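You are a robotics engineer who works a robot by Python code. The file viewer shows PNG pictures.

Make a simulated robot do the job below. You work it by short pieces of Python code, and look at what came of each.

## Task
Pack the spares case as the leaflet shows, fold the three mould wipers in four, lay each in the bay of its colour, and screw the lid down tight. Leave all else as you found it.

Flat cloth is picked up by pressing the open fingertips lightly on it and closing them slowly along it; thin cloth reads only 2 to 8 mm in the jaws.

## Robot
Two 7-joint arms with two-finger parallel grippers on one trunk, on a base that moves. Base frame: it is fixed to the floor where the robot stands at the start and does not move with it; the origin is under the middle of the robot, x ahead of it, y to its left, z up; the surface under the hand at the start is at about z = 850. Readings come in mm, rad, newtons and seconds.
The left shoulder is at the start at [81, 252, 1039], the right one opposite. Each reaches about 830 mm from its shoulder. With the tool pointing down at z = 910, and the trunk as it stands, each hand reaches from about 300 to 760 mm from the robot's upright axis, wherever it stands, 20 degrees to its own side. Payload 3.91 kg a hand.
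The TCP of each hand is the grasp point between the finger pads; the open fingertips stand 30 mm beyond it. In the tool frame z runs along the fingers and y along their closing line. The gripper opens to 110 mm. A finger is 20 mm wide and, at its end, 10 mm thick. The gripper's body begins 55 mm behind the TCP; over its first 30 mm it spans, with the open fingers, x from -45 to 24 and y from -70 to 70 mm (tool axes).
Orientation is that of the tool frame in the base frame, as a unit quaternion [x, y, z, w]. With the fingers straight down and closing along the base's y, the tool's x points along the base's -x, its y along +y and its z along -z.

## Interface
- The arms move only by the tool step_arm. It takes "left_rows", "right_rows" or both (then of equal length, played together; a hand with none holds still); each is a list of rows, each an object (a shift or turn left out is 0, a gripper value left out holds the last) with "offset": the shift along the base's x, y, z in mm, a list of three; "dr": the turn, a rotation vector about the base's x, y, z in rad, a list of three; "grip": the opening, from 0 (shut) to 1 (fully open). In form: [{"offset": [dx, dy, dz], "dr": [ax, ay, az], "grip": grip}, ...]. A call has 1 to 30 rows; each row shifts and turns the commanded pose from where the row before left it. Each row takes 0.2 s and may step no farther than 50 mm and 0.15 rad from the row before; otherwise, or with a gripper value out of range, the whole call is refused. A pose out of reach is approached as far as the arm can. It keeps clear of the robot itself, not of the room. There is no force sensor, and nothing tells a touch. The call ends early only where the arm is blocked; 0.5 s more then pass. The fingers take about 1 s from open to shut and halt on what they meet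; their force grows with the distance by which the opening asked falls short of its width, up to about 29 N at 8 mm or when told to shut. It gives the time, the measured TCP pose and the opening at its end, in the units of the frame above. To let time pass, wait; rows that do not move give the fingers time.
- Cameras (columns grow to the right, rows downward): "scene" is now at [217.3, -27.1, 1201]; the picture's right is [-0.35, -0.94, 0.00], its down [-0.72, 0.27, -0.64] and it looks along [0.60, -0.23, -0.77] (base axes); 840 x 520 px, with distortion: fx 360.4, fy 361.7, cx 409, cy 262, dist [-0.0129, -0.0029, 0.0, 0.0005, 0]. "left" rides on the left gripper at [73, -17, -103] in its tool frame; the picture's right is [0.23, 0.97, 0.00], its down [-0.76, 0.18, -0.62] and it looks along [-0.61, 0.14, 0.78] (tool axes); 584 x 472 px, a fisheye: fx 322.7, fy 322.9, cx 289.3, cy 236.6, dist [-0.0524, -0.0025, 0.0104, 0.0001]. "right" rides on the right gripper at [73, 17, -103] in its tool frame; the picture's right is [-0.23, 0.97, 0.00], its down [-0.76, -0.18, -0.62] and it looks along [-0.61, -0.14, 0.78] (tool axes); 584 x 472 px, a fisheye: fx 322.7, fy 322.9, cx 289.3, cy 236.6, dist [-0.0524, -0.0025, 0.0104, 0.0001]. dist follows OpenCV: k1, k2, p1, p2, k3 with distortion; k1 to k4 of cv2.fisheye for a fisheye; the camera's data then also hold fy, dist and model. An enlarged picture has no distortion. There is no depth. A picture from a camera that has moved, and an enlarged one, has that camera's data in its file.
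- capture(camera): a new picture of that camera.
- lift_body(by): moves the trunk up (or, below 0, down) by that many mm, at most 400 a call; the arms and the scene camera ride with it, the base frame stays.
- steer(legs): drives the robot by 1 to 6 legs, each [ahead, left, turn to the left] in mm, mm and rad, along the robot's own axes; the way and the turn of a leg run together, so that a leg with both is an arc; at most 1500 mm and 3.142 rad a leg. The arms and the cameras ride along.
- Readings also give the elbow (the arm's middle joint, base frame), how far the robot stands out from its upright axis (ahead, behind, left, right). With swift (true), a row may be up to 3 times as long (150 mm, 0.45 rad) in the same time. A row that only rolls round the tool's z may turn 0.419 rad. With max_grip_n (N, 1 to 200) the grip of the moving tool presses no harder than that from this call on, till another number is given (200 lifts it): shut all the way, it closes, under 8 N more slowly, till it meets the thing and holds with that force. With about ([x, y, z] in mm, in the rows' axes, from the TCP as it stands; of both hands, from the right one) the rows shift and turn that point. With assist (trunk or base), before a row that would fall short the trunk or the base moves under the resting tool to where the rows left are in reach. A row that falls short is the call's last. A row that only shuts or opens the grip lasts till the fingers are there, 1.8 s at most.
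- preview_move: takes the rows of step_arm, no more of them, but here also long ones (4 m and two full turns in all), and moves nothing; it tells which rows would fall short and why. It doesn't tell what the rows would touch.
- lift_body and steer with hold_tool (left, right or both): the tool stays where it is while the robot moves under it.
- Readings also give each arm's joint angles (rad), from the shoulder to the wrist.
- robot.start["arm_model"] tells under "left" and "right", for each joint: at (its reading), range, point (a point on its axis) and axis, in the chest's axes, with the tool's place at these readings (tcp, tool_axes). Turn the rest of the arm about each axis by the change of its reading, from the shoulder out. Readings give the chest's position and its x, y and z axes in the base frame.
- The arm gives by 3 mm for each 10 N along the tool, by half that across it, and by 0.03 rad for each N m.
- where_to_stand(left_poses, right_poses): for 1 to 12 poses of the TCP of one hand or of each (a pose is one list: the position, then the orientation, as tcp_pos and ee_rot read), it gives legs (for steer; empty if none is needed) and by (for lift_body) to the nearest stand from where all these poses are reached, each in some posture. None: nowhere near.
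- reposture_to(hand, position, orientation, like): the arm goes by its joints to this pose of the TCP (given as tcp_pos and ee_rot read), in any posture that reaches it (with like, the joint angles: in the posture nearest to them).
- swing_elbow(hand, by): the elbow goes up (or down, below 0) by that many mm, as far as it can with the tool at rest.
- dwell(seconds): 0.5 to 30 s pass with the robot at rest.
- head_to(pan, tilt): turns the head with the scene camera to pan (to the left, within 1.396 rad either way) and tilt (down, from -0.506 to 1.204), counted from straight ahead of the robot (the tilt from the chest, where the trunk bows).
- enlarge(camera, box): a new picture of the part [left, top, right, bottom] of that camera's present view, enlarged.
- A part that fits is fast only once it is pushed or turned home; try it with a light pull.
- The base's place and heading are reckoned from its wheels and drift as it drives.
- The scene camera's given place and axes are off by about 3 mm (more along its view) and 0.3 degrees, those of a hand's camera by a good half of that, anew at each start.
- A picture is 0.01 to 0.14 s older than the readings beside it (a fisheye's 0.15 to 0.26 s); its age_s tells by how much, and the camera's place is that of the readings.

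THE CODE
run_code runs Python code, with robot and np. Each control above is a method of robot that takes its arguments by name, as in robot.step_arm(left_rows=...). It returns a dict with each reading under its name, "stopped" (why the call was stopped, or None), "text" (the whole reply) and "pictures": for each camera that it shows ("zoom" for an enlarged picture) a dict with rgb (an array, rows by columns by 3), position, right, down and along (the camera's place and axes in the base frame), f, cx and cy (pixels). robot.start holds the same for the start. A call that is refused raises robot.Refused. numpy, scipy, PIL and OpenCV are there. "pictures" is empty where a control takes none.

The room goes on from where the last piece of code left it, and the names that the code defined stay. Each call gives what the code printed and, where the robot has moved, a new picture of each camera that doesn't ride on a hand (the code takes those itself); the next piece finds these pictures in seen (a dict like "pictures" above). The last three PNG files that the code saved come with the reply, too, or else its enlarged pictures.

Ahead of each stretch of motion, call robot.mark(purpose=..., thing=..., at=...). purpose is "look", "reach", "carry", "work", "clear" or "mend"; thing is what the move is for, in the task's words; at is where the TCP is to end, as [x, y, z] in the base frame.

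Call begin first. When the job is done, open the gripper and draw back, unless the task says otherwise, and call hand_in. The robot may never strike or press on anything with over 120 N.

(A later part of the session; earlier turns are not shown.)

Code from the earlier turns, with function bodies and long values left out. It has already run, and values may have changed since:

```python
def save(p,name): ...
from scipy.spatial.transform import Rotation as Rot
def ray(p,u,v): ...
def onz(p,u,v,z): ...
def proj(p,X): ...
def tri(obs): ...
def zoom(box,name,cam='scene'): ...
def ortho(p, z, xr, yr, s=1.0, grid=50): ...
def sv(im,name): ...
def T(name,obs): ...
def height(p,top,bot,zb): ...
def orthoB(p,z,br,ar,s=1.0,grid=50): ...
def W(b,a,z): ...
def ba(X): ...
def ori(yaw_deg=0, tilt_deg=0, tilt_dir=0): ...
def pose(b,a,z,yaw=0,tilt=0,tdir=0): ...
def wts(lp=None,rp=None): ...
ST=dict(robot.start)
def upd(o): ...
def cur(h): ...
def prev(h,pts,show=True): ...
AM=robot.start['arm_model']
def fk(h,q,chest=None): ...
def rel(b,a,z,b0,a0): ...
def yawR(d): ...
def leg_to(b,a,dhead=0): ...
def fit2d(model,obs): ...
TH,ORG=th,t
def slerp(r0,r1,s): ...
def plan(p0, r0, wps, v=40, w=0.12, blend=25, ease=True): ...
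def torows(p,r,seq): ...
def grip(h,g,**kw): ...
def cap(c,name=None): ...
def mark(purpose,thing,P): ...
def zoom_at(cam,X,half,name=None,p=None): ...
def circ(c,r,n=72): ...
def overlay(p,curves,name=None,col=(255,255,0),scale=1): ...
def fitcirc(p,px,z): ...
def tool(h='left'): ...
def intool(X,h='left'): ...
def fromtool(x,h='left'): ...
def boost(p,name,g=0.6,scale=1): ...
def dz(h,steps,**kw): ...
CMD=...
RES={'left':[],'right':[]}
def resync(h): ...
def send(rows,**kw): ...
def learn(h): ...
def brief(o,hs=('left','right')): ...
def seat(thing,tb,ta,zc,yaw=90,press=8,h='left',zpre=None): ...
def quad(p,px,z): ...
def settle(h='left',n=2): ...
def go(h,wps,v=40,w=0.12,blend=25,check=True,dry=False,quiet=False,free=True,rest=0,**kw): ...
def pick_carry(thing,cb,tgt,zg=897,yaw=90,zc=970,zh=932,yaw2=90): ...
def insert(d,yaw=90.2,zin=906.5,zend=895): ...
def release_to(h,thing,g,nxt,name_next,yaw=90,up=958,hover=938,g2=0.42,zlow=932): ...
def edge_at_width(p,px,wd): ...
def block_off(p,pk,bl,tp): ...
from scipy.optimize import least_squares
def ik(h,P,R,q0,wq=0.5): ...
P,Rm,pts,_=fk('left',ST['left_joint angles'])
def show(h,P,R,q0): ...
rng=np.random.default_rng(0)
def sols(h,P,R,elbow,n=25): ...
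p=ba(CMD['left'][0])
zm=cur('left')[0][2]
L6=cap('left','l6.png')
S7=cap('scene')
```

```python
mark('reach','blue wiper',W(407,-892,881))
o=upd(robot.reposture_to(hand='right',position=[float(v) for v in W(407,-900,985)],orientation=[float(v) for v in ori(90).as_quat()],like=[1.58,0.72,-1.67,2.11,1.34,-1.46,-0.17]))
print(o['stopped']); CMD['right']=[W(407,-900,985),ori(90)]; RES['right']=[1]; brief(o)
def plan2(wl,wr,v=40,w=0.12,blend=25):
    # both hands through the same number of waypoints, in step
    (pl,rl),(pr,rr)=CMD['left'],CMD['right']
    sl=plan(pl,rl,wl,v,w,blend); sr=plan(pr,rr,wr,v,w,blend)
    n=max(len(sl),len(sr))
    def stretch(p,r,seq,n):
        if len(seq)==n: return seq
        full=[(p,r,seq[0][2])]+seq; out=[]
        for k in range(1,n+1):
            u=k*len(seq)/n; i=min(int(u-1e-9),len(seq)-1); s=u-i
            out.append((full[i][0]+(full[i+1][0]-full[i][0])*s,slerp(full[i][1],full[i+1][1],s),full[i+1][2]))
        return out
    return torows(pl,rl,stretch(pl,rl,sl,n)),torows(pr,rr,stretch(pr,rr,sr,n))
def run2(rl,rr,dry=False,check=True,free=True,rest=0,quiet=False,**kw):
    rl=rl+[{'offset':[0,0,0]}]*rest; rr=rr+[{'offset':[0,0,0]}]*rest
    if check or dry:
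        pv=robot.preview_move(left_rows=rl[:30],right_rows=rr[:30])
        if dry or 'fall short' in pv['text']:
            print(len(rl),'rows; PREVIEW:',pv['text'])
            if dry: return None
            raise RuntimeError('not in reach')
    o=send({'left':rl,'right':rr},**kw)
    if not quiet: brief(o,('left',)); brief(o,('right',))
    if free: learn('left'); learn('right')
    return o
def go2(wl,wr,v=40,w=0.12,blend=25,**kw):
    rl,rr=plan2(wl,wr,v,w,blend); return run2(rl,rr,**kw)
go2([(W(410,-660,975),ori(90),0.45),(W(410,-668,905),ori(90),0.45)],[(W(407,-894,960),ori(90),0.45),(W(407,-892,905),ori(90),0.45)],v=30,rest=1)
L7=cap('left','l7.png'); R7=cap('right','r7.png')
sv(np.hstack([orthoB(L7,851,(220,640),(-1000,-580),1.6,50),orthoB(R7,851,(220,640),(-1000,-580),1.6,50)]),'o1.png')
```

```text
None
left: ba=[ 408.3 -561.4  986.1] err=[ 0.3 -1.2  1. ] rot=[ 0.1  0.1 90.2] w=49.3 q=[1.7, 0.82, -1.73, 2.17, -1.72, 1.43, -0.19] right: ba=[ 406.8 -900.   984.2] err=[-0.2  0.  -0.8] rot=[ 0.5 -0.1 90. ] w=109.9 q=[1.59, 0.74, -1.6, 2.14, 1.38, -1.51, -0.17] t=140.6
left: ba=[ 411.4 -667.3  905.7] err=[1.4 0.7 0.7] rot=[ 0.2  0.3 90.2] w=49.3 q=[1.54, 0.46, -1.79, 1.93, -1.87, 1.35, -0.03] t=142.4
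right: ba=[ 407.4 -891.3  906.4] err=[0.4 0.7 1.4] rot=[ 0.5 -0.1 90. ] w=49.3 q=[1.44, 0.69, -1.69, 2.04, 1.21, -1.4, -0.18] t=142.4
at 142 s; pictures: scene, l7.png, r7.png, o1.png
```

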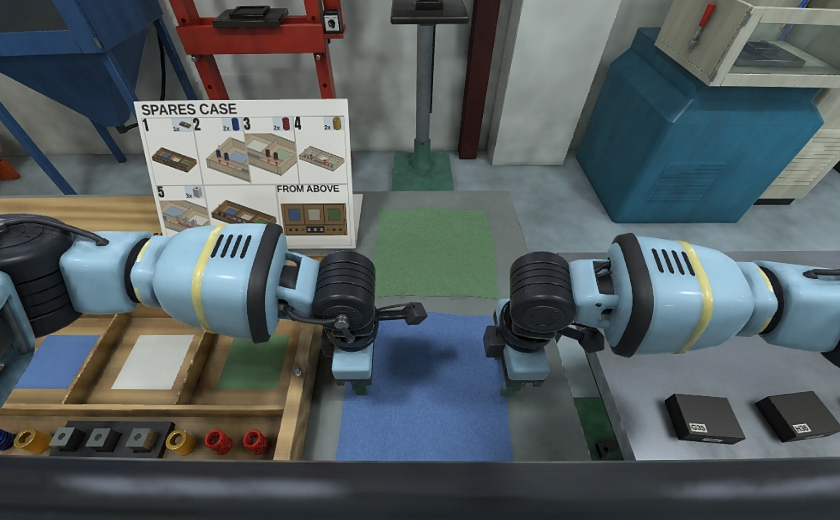

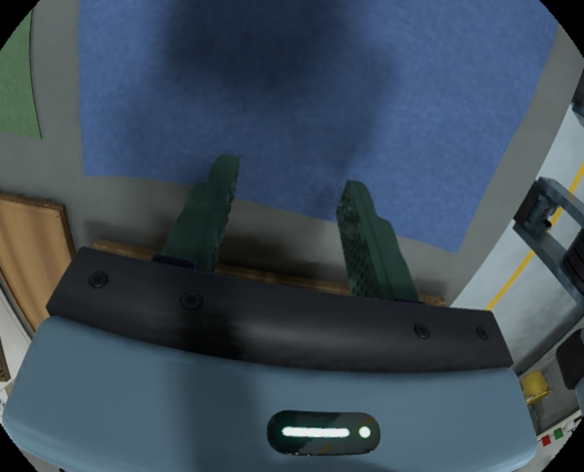

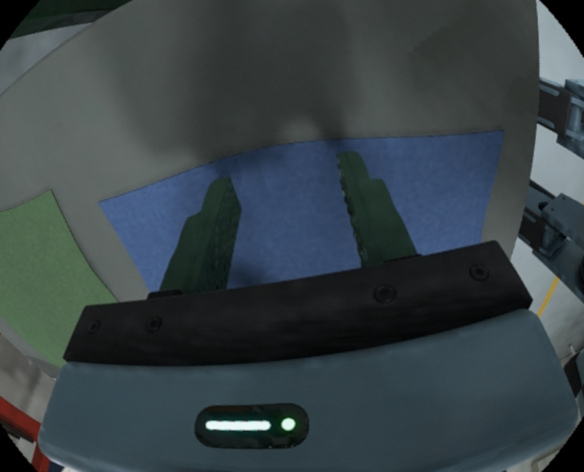

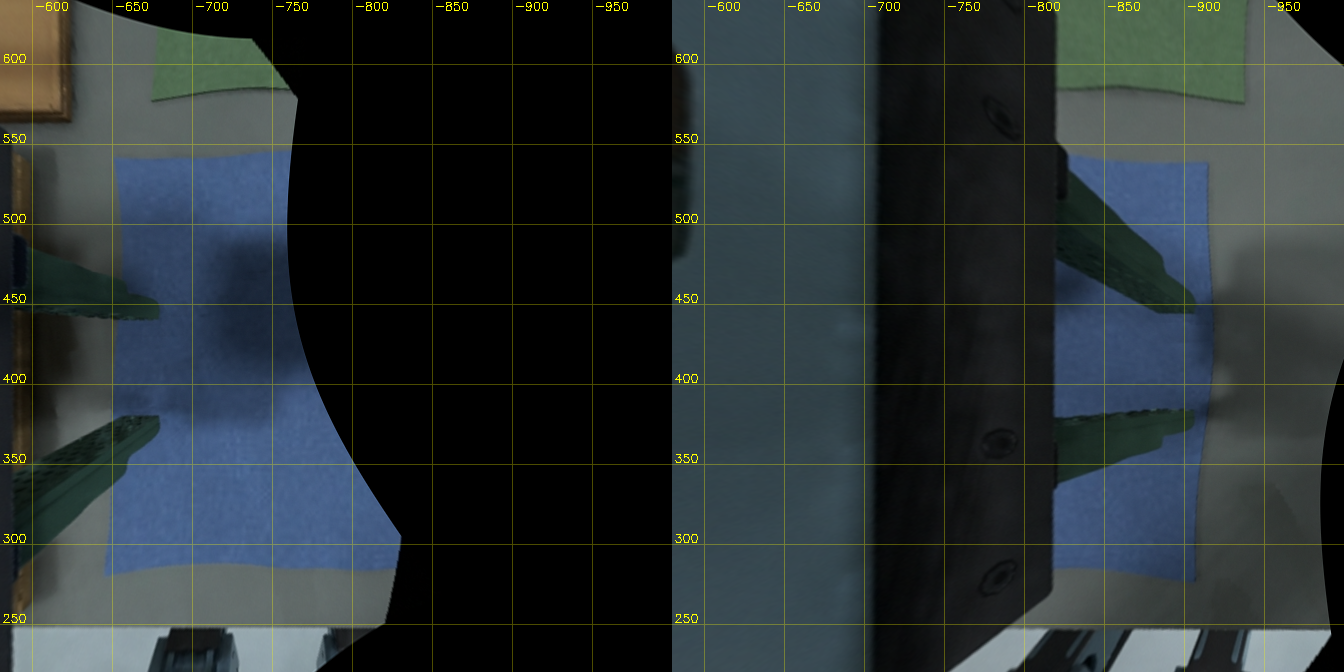

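```python
PL=np.array([410.5,-669.]); PR=np.array([406.,-898.])
go2([(W(*PL,888),ori(90)),(W(*PL,879),ori(90))],[(W(*PR,888),ori(90)),(W(*PR,879),ori(90))],v=[12,4],blend=0,free=False,rest=1)
La=zoom_at('left',W(*PL,851),90); boost(La,'la.png',0.7)
Ra=zoom_at('right',W(*PR,851),90); boost(Ra,'ra.png',0.7)
```

```text
left: ba=[ 410.1 -668.8  880.5] err=[-0.4  0.2  1.5] rot=[-0.  -0.  90.2] w=49.3 q=[1.5, 0.44, -1.82, 1.89, -1.92, 1.32, -0.03] t=143.9
right: ba=[ 406.4 -899.2  881.5] err=[ 0.4 -1.2  2.5] rot=[-0.1 -0.  89.8] w=49.3 q=[1.4, 0.7, -1.71, 2.01, 1.16, -1.37, -0.2] t=143.9
at 144 s; pictures: scene, la.png, ra.png
```

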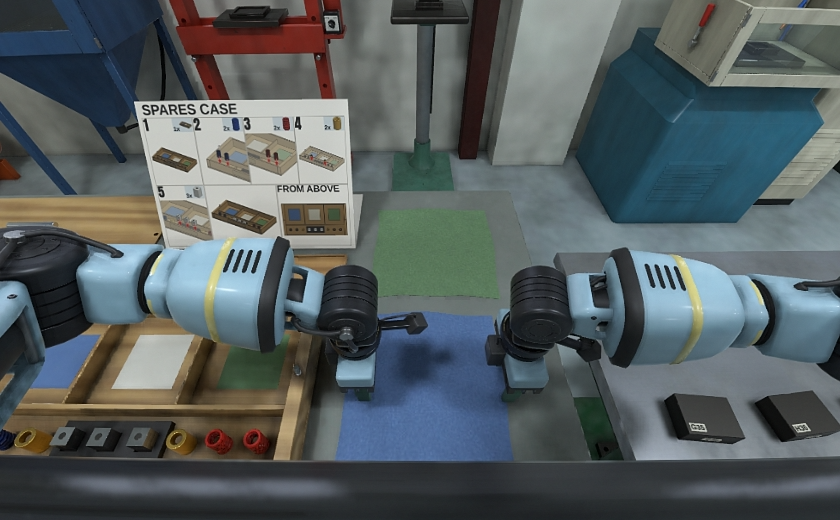

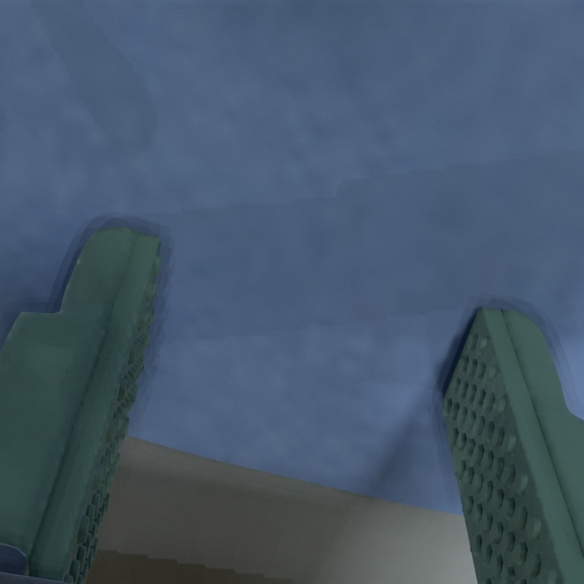

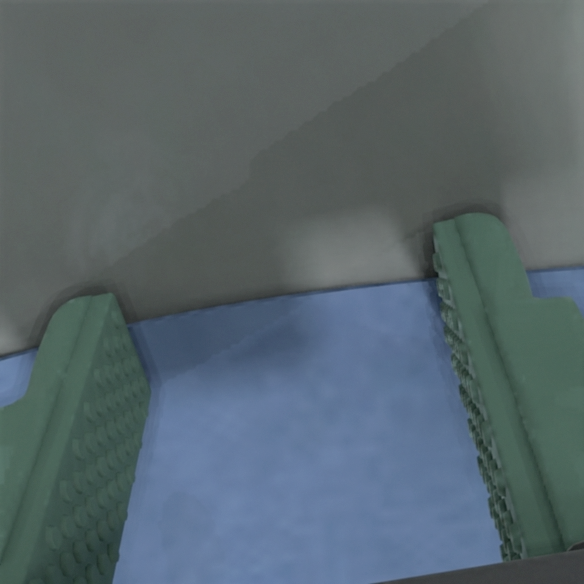

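```python
print('L7 cam',ba(L7['position']),'tip px',ba(onz(L7,227,155,851)),ba(onz(L7,355,181,851)))
print('R7 cam',ba(R7['position']),ba(onz(R7,222,178,851)),ba(onz(R7,348,152,851)))
print('La cam',ba(La['position']),intool(La['position']),La['f'],La['cx'],La['cy'])
print('La tips',[ba(onz(La,u,v,851)) for u,v in [(160,237),(478,308),(443,397)]],'edge',[ba(onz(La,u,v,851)) for u,v in [(130,436),(300,480),(460,514)]])
print('Ra cam',ba(Ra['position']),intool(Ra['position'],'right'))
print('Ra tips',[ba(onz(Ra,u,v,851)) for u,v in [(112,292),(150,385),(434,222)]],'edge',[ba(onz(Ra,u,v,851)) for u,v in [(130,323),(300,293),(437,279)]])
L8=cap('left','l8.png'); R8=cap('right','r8.png')
```

```text
L7 cam [ 429.1 -739.4 1007.2] tip px [ 445.2 -664.3  851. ] [ 373.5 -664.8  851. ]
R7 cam [ 390.9 -965.  1008.8] [ 446.3 -891.8  851. ] [ 375.4 -891.2  851. ]
La cam [ 425.8 -740.8  983.7] [  72.   -15.4 -103.2] 931.0 306.8 474.0
La tips [array([ 433.6, -677.4,  851. ]), array([ 382.6, -677. ,  851. ]), array([ 382.6, -659.5,  851. ])] edge [array([ 433.7, -638.9,  851. ]), array([ 402.3, -636. ,  851. ]), array([ 371. , -634.9,  851. ])]
Ra cam [ 389.2 -970.4  984.7] [  71.5   16.7 -103.1]
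Ra tips [array([ 433. , -908.6,  851. ]), array([ 432.7, -890.5,  851. ]), array([ 381.5, -908.7,  851. ])] edge [array([ 432. , -902.6,  851. ]), array([ 403.9, -901.6,  851. ]), array([ 382.3, -899.1,  851. ])]
at 144 s; pictures: l8.png, r8.png
```

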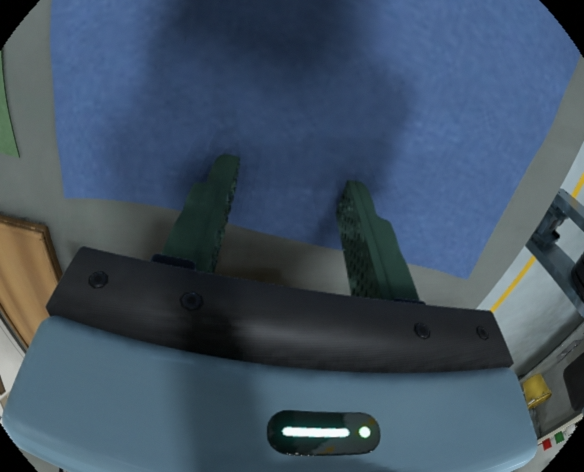

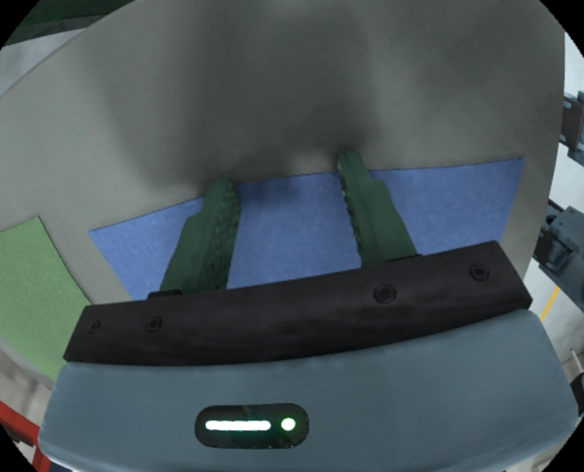

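```python
def orthoB(p,z,br,ar,s=1.0,grid=50):
    c,sn=np.cos(TH),np.sin(TH); Rm=np.array([[c,sn,0],[-sn,c,0],[0,0,1]])
    q=dict(p)
    for k in ('right','down','along'): q[k]=Rm@np.array(p[k],float)
    q['position']=ba(p['position'])
    return ortho(q,z,br,ar,s,grid)
print('corners',ba(onz(L8,64,197,851)),ba(onz(L8,469,278,851)),ba(onz(R8,88,231,851)),ba(onz(R8,524,157,851)))
P0L,P0R=PL.copy(),PR.copy()
PL=np.array([408.5,-656.]); PR=np.array([403.5,-882.])
mark('mend','blue wiper',W(*PL,879))
go2([(W(*P0L,887),ori(90)),(W(*PL,887),ori(90)),(W(*PL,878.5),ori(90))],[(W(*P0R,887),ori(90)),(W(*PR,887),ori(90)),(W(*PR,878.5),ori(90))],v=[8,12,4],blend=2,free=False,rest=1)
mark('work','blue wiper',W(*PL,879))
def close_rows(g0,n=8): return [{'offset':[0,0,0],'grip':float(g)} for g in np.linspace(g0,0,n+1)[1:]]
run2(close_rows(0.45),close_rows(0.45),check=False,free=False,rest=1)
La=zoom_at('left',W(*PL,860),90); boost(La,'la.png',0.7)
Ra=zoom_at('right',W(*PR,860),90); boost(Ra,'ra.png',0.7)
Sa=zoom_at('scene',W(408,-770,860),110,'sa.png')
```

```text
corners [ 537.5 -636.3  851. ] [ 272.9 -630.6  851. ] [ 534.2 -899.5  851. ] [ 274.1 -892.3  851. ]
left: ba=[ 409.5 -656.7  882.1] err=[ 1.  -0.7  3.6] rot=[-0.  -0.  90.2] w=49.3 q=[1.5, 0.48, -1.82, 1.92, -1.92, 1.32, -0.04] t=145.5
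right: ba=[ 402.9 -881.8  880.7] err=[-0.6  0.2  2.2] rot=[-0.1 -0.  90. ] w=49.3 q=[1.42, 0.65, -1.72, 2.0, 1.16, -1.37, -0.16] t=145.5
left: ba=[ 407.5 -657.2  880.9] err=[-1.  -1.2  2.4] rot=[-0.4  0.1 89.7] w=2.6 q=[1.5, 0.48, -1.82, 1.93, -1.93, 1.31, -0.04] t=149.1
right: ba=[ 402.3 -880.7  881.6] err=[-1.2  1.3  3.1] rot=[-0.1 -0.1 89.8] w=2.6 q=[1.41, 0.65, -1.72, 2.01, 1.15, -1.37, -0.15] t=149.1
at 149 s; pictures: scene, la.png, ra.png, sa.png
```

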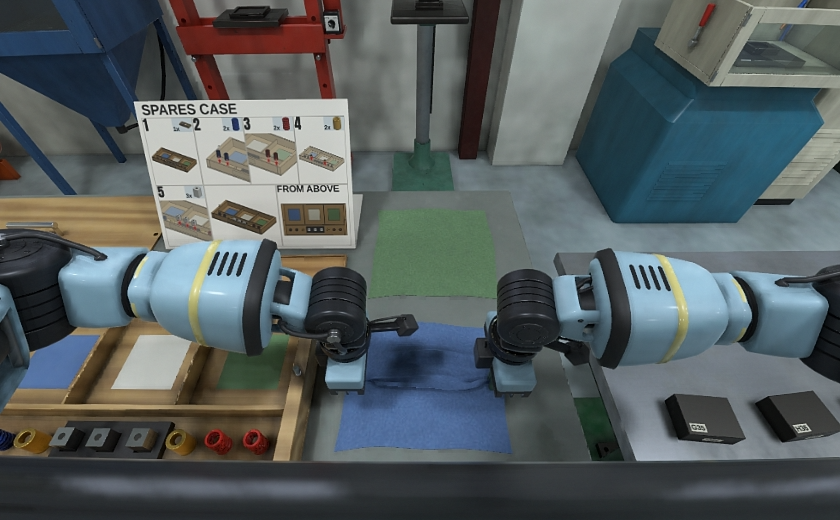

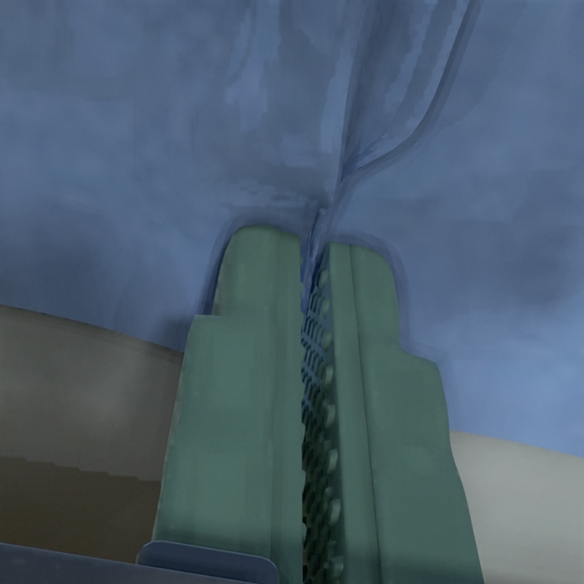

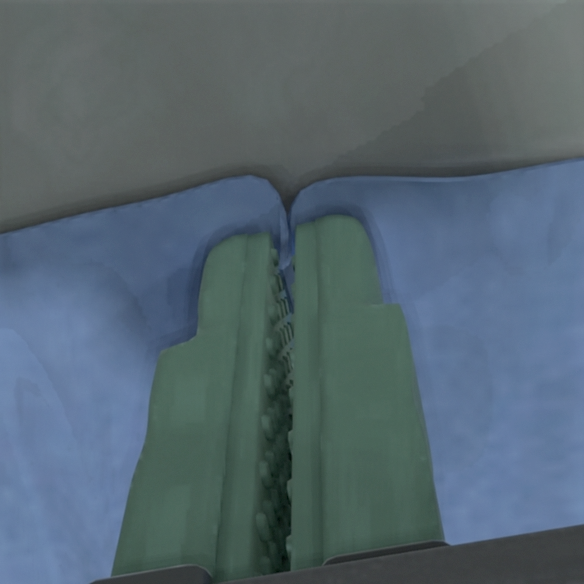

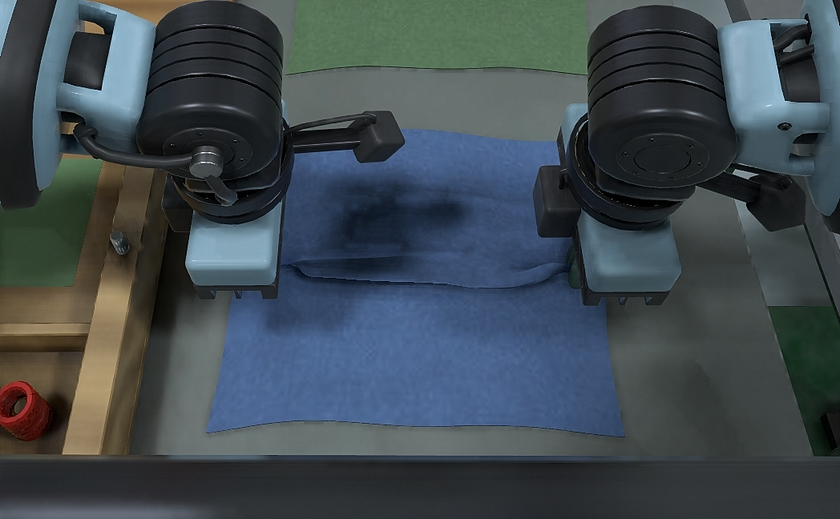

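```python
def tip(b,a,z,R): return (W(b,a,z)-R.apply([0,0,30.]),R)
mark('work','blue wiper',W(340,-656,1000))
go2([tip(406,-655,905,ori(90)),tip(385,-654,968,ori(90)),tip(345,-654,972,ori(90))],[tip(404,-883,905,ori(90)),tip(385,-884,968,ori(90)),tip(345,-884,972,ori(90))],v=[18,22,20],rest=2)
La=cap('left','la.png'); Ra=cap('right','ra.png')
Sa=zoom_at('scene',W(380,-770,900),110,'sa.png')
```

```text
left: ba=[ 344.1 -654.3 1003.3] err=[-0.9 -0.3  1.3] rot=[-0.4  0.1 89.7] w=2.6 q=[1.7, 0.53, -1.7, 2.28, -1.72, 1.48, 0.19] t=151.6
right: ba=[ 344.9 -883.  1002.7] err=[-0.1  1.   0.7] rot=[ 0.  -0.1 89.8] w=2.6 q=[1.6, 0.72, -1.59, 2.35, 1.39, -1.57, 0.05] t=151.6
at 152 s; pictures: scene, la.png, ra.png, sa.png
```

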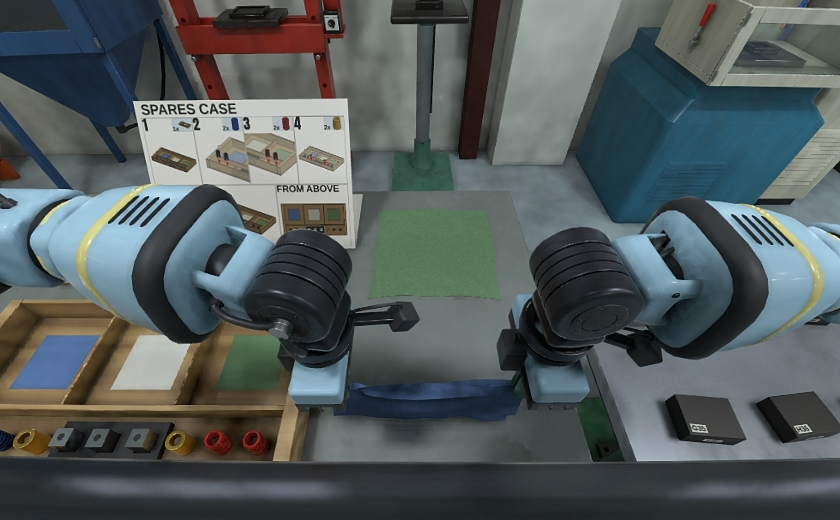

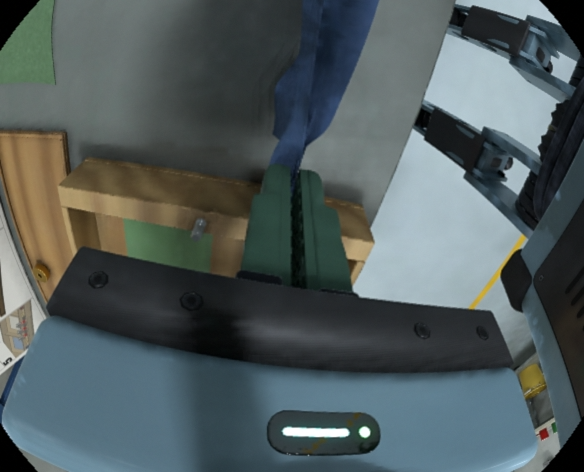

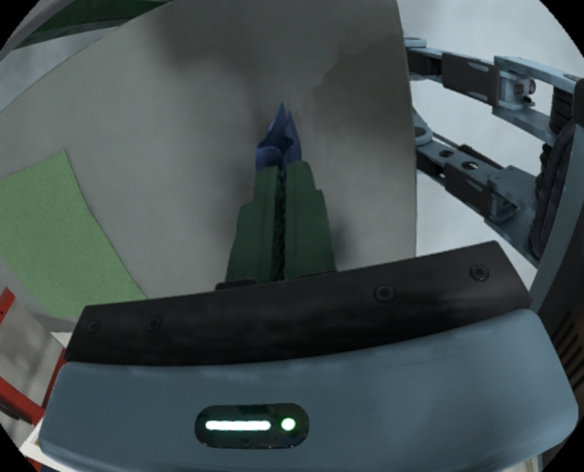

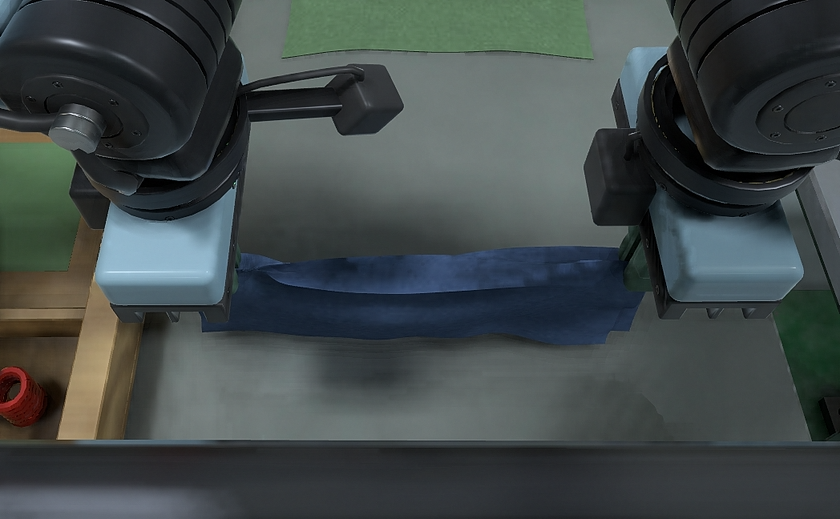

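```python
Lb=zoom([200,0,400,200],'lb.png','left'); boost(Lb,'lb.png',0.6)
Lc=zoom([170,0,450,60],'lc.png','left'); boost(Lc,'lc.png',0.6)
Sb=zoom([335,355,535,445],'sb.png'); boost(Sb,'sb.png',0.6)
```

```text
at 152 s; pictures: lb.png, lc.png, sb.png
```

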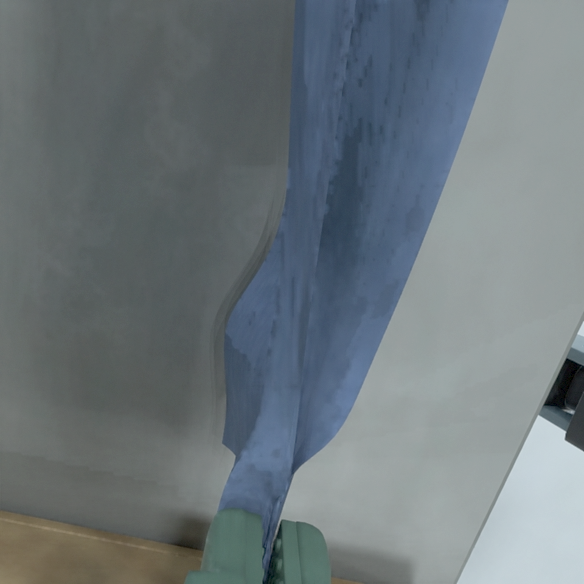

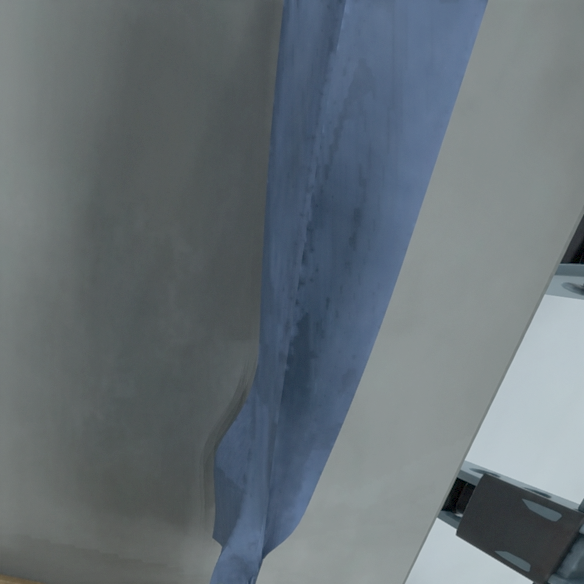

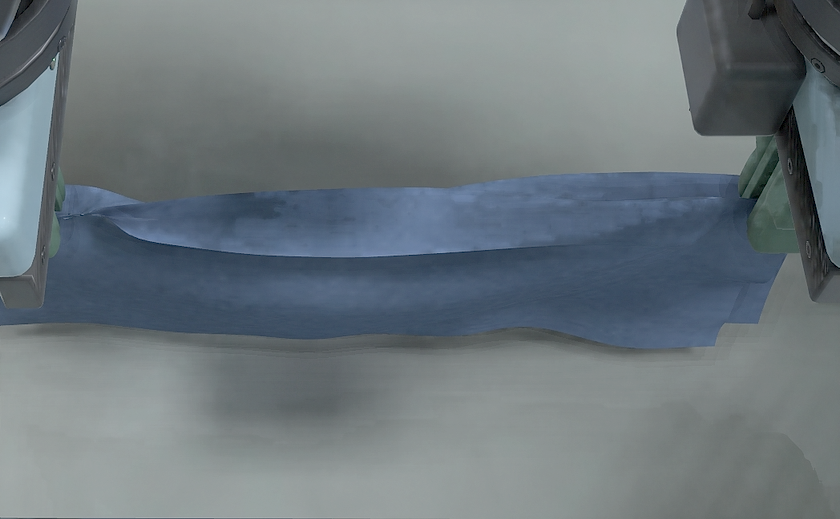

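```python
def ori2(yaw,back=0,side=0):
    # back: fingers lean toward the robot (-b); side: fingers lean toward +a
    eb=np.array([np.cos(TH),np.sin(TH),0]); ea=np.array([-np.sin(TH),np.cos(TH),0])
    return Rot.from_rotvec(ea*np.radians(back))*Rot.from_rotvec(eb*np.radians(side))*ori(yaw)
print(ba(np.r_[ORG,0]+ori2(90,30,0).apply([0,0,100])),ba(np.r_[ORG,0]+ori2(90,0,30).apply([0,0,100])))
def lay(aL,aR,pts,side=12):
    return [tip(b,aL,z,ori2(90,t,-side)) for b,z,t in pts],[tip(b,aR,z,ori2(90,t,side)) for b,z,t in pts]
wl,wr=lay(-656,-882,[(352,962,20),(400,925,30),(445,885,35),(472,864,35)])
go2(wl,wr,v=18,dry=True)
wl,wr=lay(-656,-882,[(352,964,20)])
go2(wl,wr,v=18,w=0.09,rest=2)
Sb=zoom([335,335,535,455],'sb.png'); boost(Sb,'sb.png',0.6)
La=cap('left'); boost(La,'la.png',0.7)
```

```text
[-50.    0.  -86.6] [ -0.   50.  -86.6]
14 rows; PREVIEW: every row is in reach
left: ba=[ 362.1 -650.4  990.2] err=[ 0.1 -0.6 -1.4] rot=[ 2.4 25.9 90.8] w=2.6 q=[1.57, 0.65, -1.6, 2.05, -1.4, 1.36, -0.17] t=154.1
right: ba=[ 361.3 -888.   991.7] err=[-0.8  0.2  0.1] rot=[23.2 10.2 86.5] w=2.6 q=[1.49, 0.8, -1.5, 2.1, 1.73, -1.46, -0.28] t=154.1
at 155 s; pictures: scene, sb.png, la.png
```

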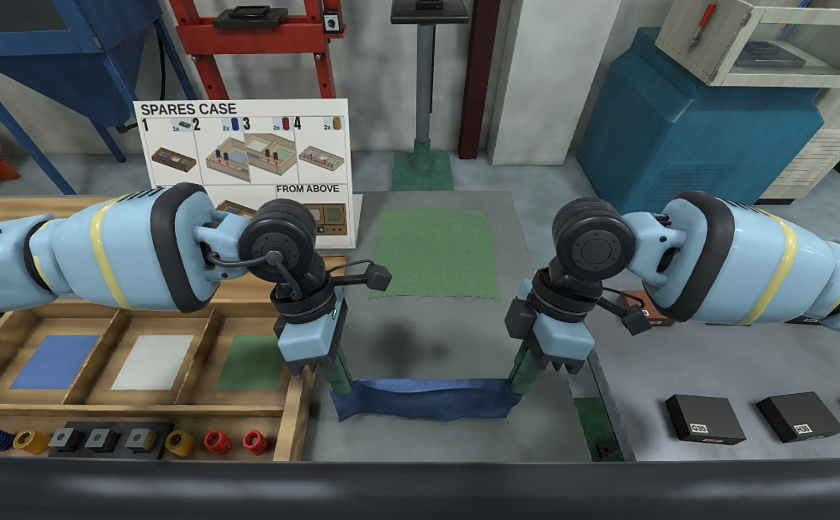

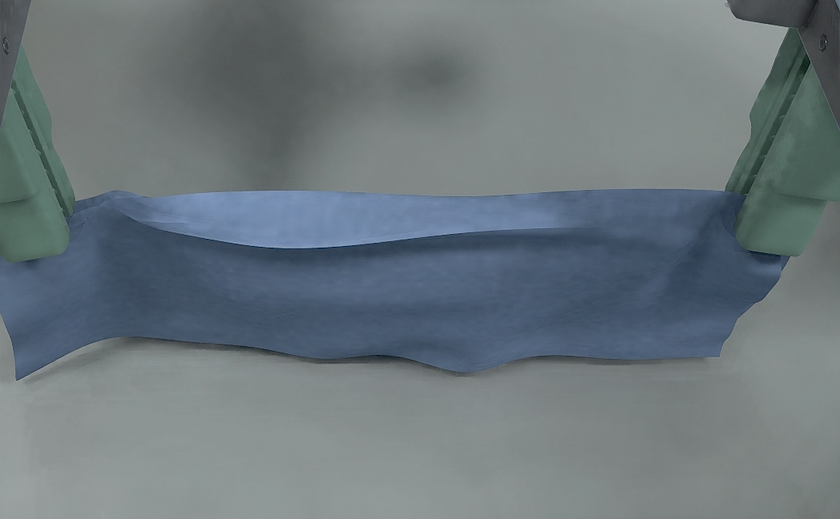

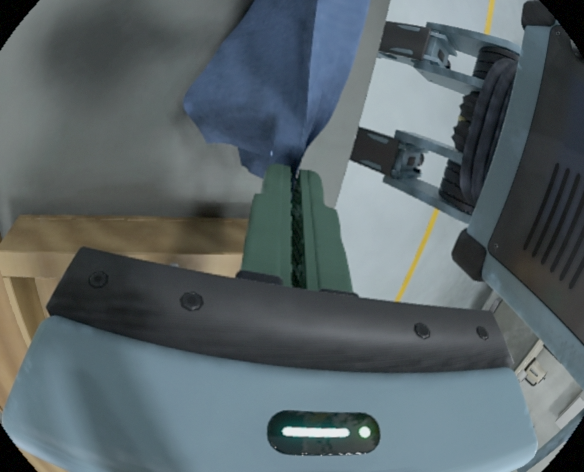

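```python
print(proj(La,[W(352,-656,851),W(352,-700,851),W(380,-700,851)]))
wl,wr=lay(-652,-886,[(380,960,24),(402,938,28)],side=10)
go2(wl,wr,v=14,w=0.09,rest=1,free=False)
Sb=zoom([335,335,535,455],'sb.png'); boost(Sb,'sb.png',0.6)
La=cap('left'); boost(La,'la.png',0.7); Ra=cap('right'); boost(Ra,'ra.png',0.7)
```

```text
[[234.9 133.9]
 [246.3  79.9]
 [210.6  74.5]]
left: ba=[ 416.6 -647.9  963.6] err=[ 0.8 -1.1 -0.5] rot=[ 9.1 32.3 90.5] w=2.6 q=[1.52, 0.55, -1.6, 1.71, -1.27, 1.47, -0.4] t=156.4
right: ba=[ 415.  -890.2  963.6] err=[-0.9  1.  -0.5] rot=[26.8 18.8 85.5] w=2.6 q=[1.47, 0.67, -1.53, 1.75, 1.83, -1.55, -0.48] t=156.4
at 157 s; pictures: scene, sb.png, la.png, ra.png
```

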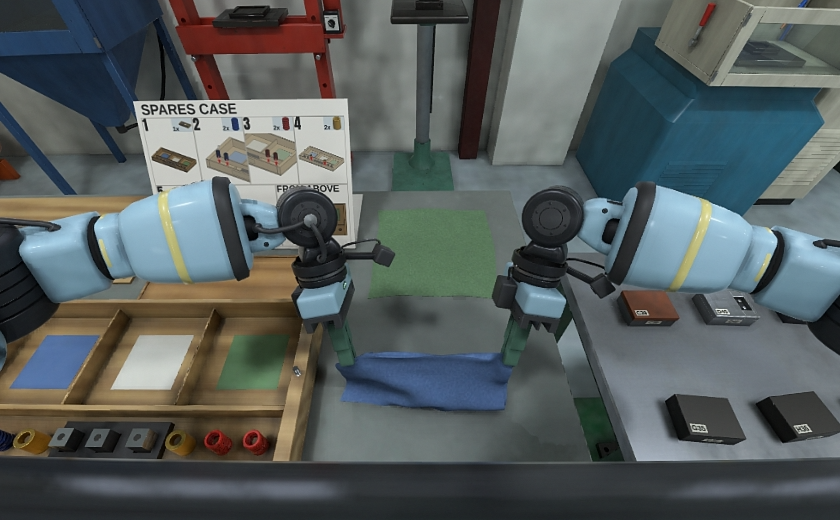

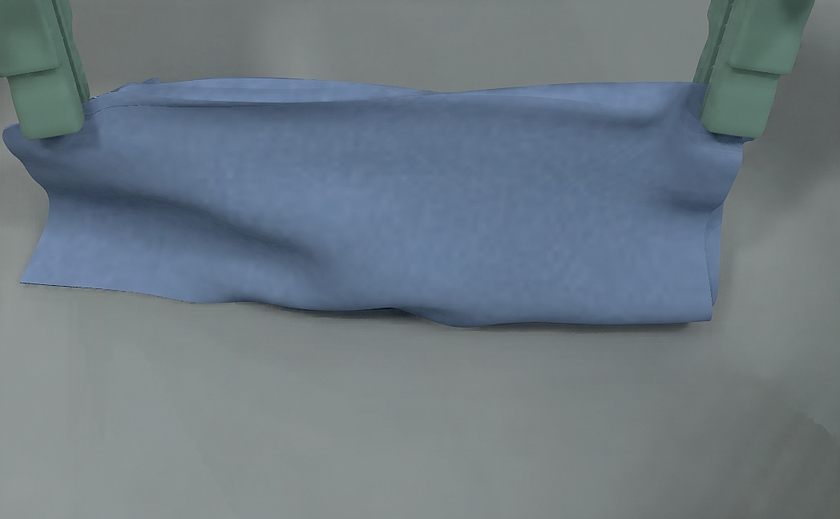

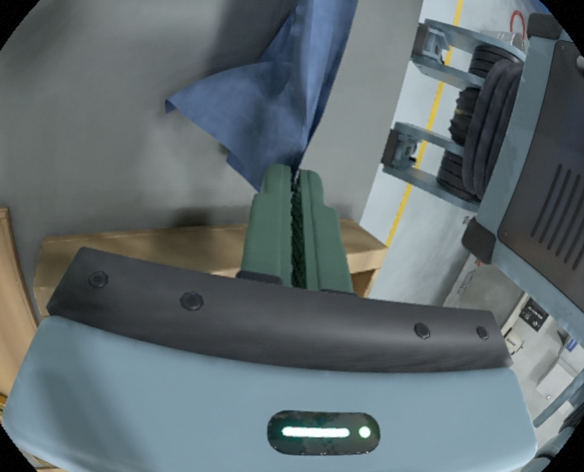

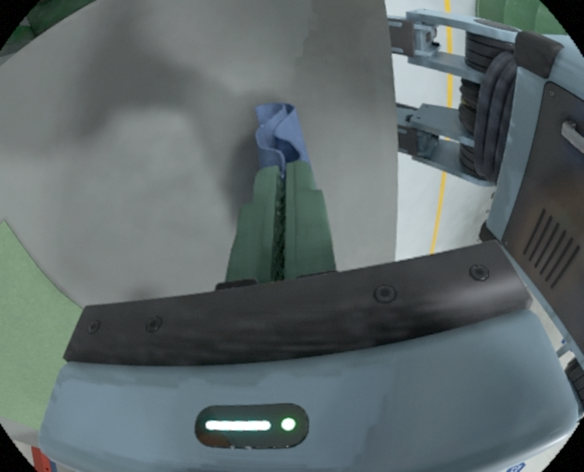

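```python
T('flare',[(La,165,102),(Sb,153,79)])
print('near hem',[ba(onz(Sb,u,v,852)) for u,v in [(22,283),(200,302),(470,326),(710,321)]])
mark('mend','blue wiper',W(345,-652,1025))
wl,wr=lay(-651,-887,[(392,985,18),(365,1003,10),(340,1000,10)],side=5)
go2(wl,wr,v=18,w=0.09,rest=3,free=False)
Sb=zoom([325,335,545,470],'sb.png'); boost(Sb,'sb.png',0.6)
La=cap('left'); boost(La,'la.png',0.7); Ra=cap('right'); boost(Ra,'ra.png',0.7)
```

```text
flare [ 560.  -609.7  864.5] ba [ 451.9 -677.7  864.5] [1.5, 1.5]
near hem [array([ 374.2, -633.3,  852. ]), array([ 366.6, -701. ,  852. ]), array([ 357. , -801.8,  852. ]), array([ 358.1, -891.3,  852. ])]
left: ba=[ 344.4 -650.8 1029.5] err=[-0.8 -2.4  0.1] rot=[ 1.8 12.8 90.2] w=2.6 q=[1.7, 0.61, -1.61, 2.21, -1.48, 1.44, 0.03] t=159.0
right: ba=[ 345.5 -887.9 1029.6] err=[0.3 1.7 0.2] rot=[11.1  5.9 89.1] w=2.6 q=[1.6, 0.78, -1.5, 2.26, 1.64, -1.54, -0.09] t=159.0
at 160 s; pictures: scene, sb.png, la.png, ra.png
```

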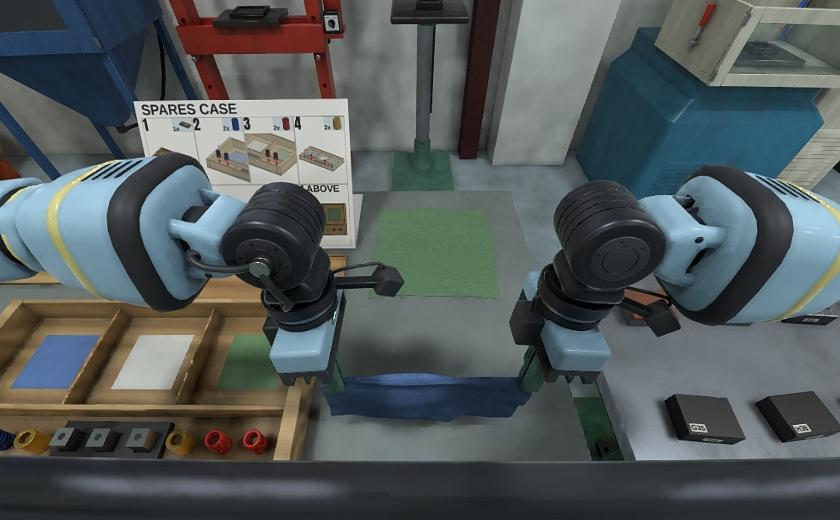

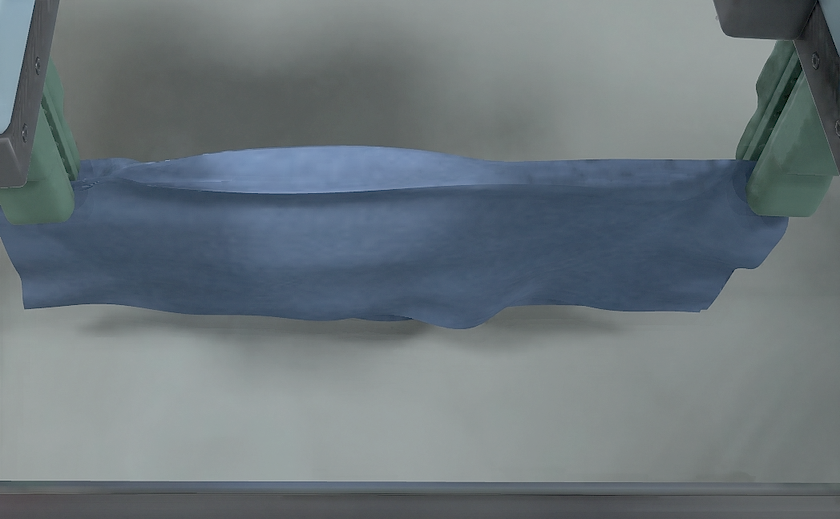

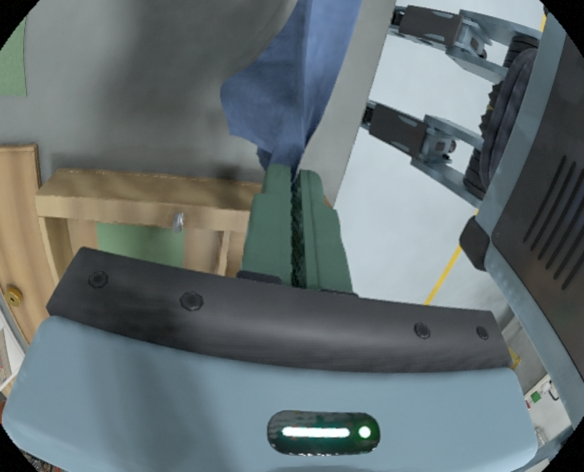

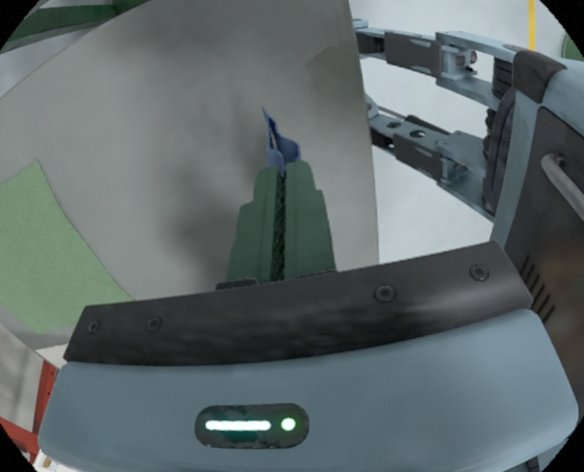

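```python
mark('work','blue wiper',W(512,-652,889))
wl,wr=lay(-652,-886,[(360,986,14),(402,964,20),(442,930,27),(476,890,33),(497,865,35)],side=5)
go2(wl,wr,v=20,w=0.09,rest=1,free=False)
Sb=zoom([325,290,545,440],'sb.png'); boost(Sb,'sb.png',0.6)
La=cap('left'); boost(La,'la.png',0.7); Ra=cap('right'); boost(Ra,'ra.png',0.7)
```

```text
left: ba=[ 512.7 -650.   890.7] err=[-1.5 -0.6  1.2] rot=[18.2 34.9 88.3] w=2.6 q=[1.45, 0.19, -1.64, 0.89, -1.26, 1.68, -0.85] t=163.2
right: ba=[ 512.7 -887.4  888.3] err=[-1.4  1.2 -1.2] rot=[26.9 28.1 85.8] w=2.6 q=[1.41, 0.29, -1.57, 0.94, 1.79, -1.73, -0.91] t=163.2
at 163 s; pictures: scene, sb.png, la.png, ra.png
```

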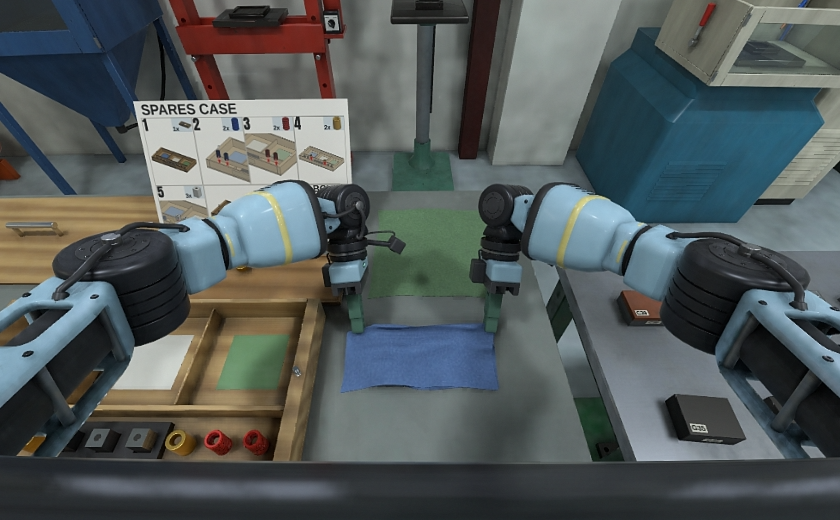

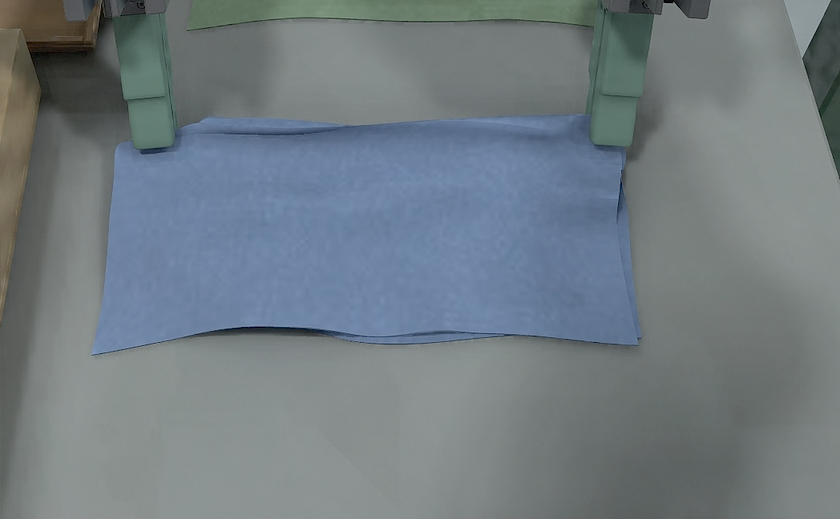

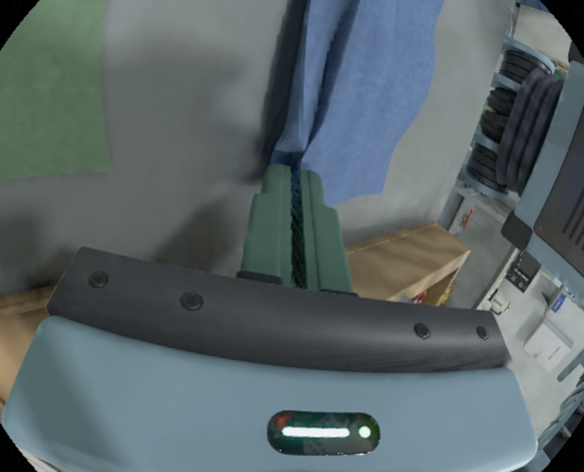

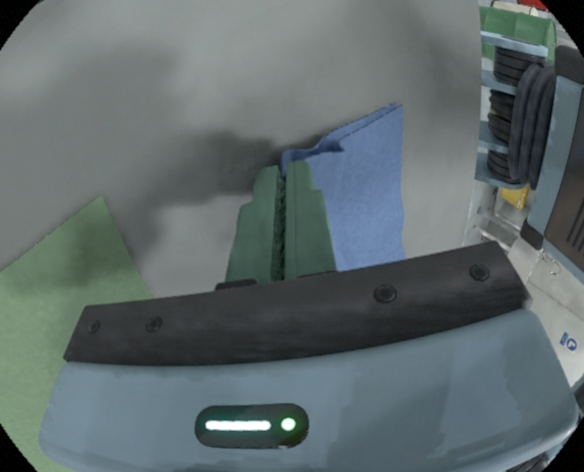

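```python
mark('clear','blue wiper',W(525,-652,960))
wl,wr=lay(-655,-883,[(498,864,35)],side=5)
rl,rr=plan2(wl,wr,v=10)
rl+=[{'grip':0.16}]; rr+=[{'grip':0.16}]
run2(rl,rr,check=False,quiet=True,free=False)
wl,wr=lay(-655,-883,[(522,874,32),(530,925,15)],side=3)
go2(wl,wr,v=[14,28],w=0.1,blend=10,rest=1)
Sb=zoom([325,290,545,440],'sb.png'); boost(Sb,'sb.png',0.6)
sv(orthoB(Sb,853,(340,560),(-920,-610),3,20),'o1.png')
La=cap('left'); boost(La,'la.png',0.7)
```

```text
left: ba=[ 535.8 -652.4  955.5] err=[-2.   1.   1.6] rot=[ 7.3 15.6 89.8] w=18.0 q=[1.62, 0.33, -1.68, 1.28, -1.41, 1.5, -0.62] t=165.8
right: ba=[ 537.  -884.8  952.7] err=[-0.8 -0.2 -1.2] rot=[12.3 12.  89.1] w=17.2 q=[1.56, 0.44, -1.57, 1.33, 1.65, -1.57, -0.69] t=165.8
at 166 s; pictures: scene, sb.png, o1.png, la.png
```

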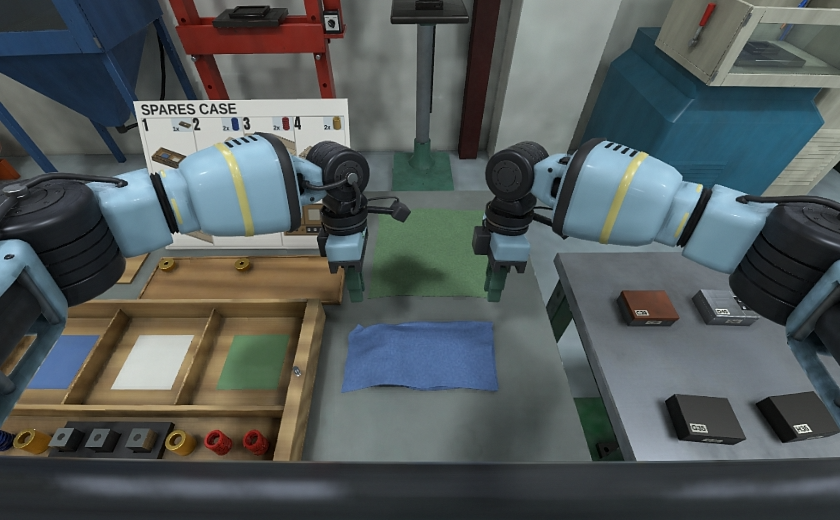

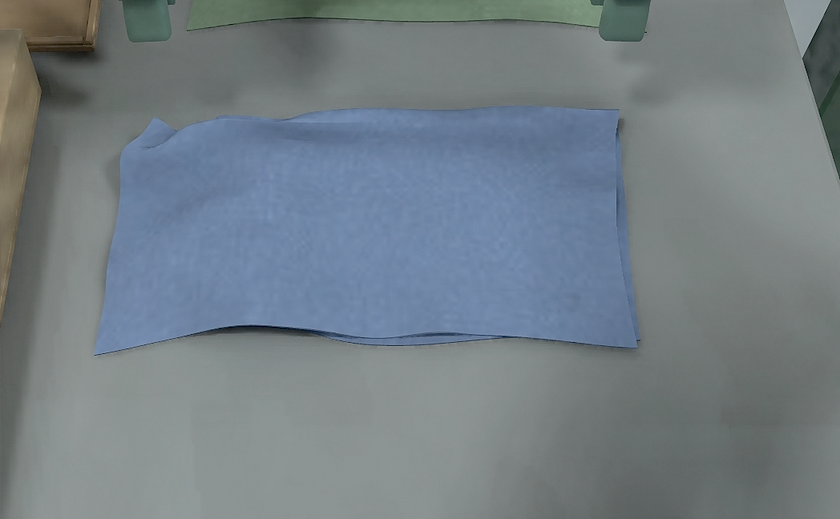

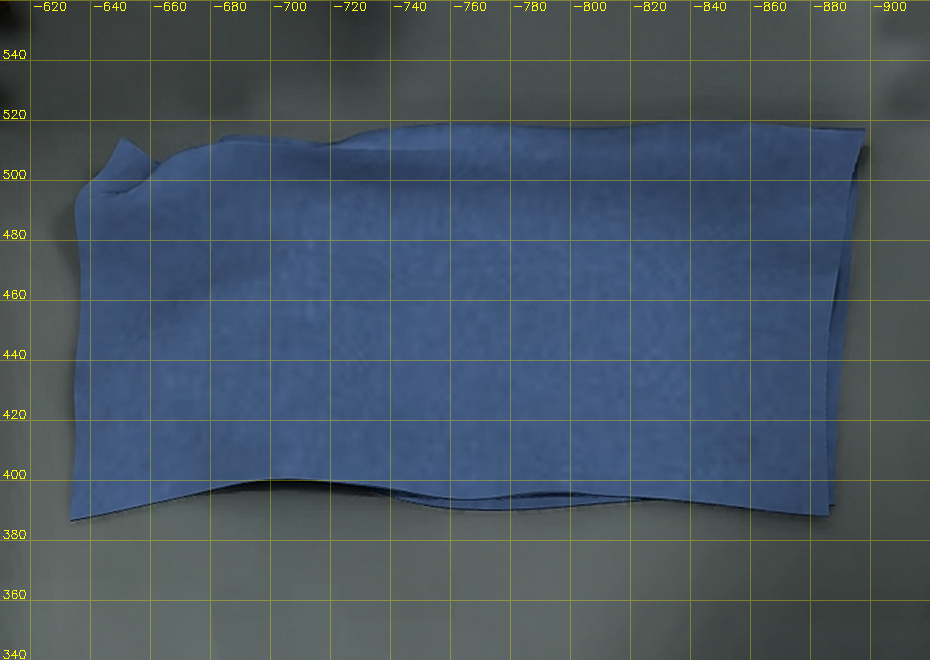

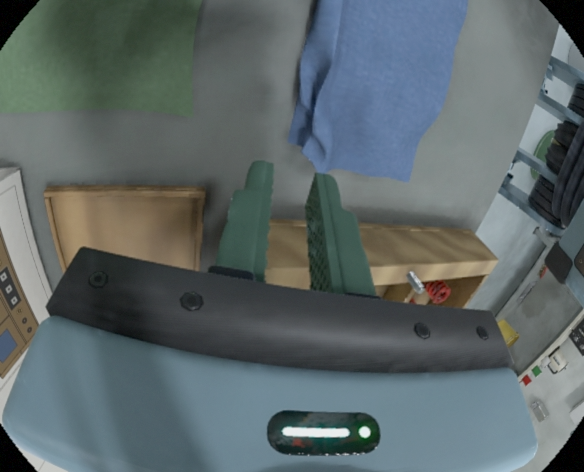

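```python
Lb=zoom_at('left',W(450,-640,853),70); boost(Lb,'lb.png',0.6)
RF,RN=ori2(180,15),ori2(0,-15)
mark('reach','blue wiper',tip(494,-764,853,RF)[0])
wl=[tip(525,-700,925,ori2(150,15))+(0.42,),tip(502,-764,910,RF)+(0.42,),tip(494,-764,880,RF)+(0.42,)]
wr=[tip(430,-850,925,ori2(35,-5))+(0.42,),tip(404,-759,910,RN)+(0.42,),tip(412,-759,880,RN)+(0.42,)]
go2(wl,wr,v=32,w=0.13,blend=15,rest=1)
La=cap('left'); boost(La,'la.png',0.7); Ra=cap('right'); boost(Ra,'ra.png',0.7)
```

```text
left: ba=[ 499.8 -764.5  907.7] err=[-2.  -0.5 -1.3] rot=[ 23.3   4.2 178.4] w=45.8 q=[1.57, 0.03, -1.78, 1.12, -1.41, 1.42, 1.08] t=169.3
right: ba=[ 405.4 -759.   908.2] err=[ 1.1  0.  -0.8] rot=[  2.2 -14.8   0.2] w=46.4 q=[1.39, 0.3, -1.69, 1.98, 0.9, -1.55, 1.7] t=169.3
at 169 s; pictures: scene, lb.png, la.png, ra.png
```

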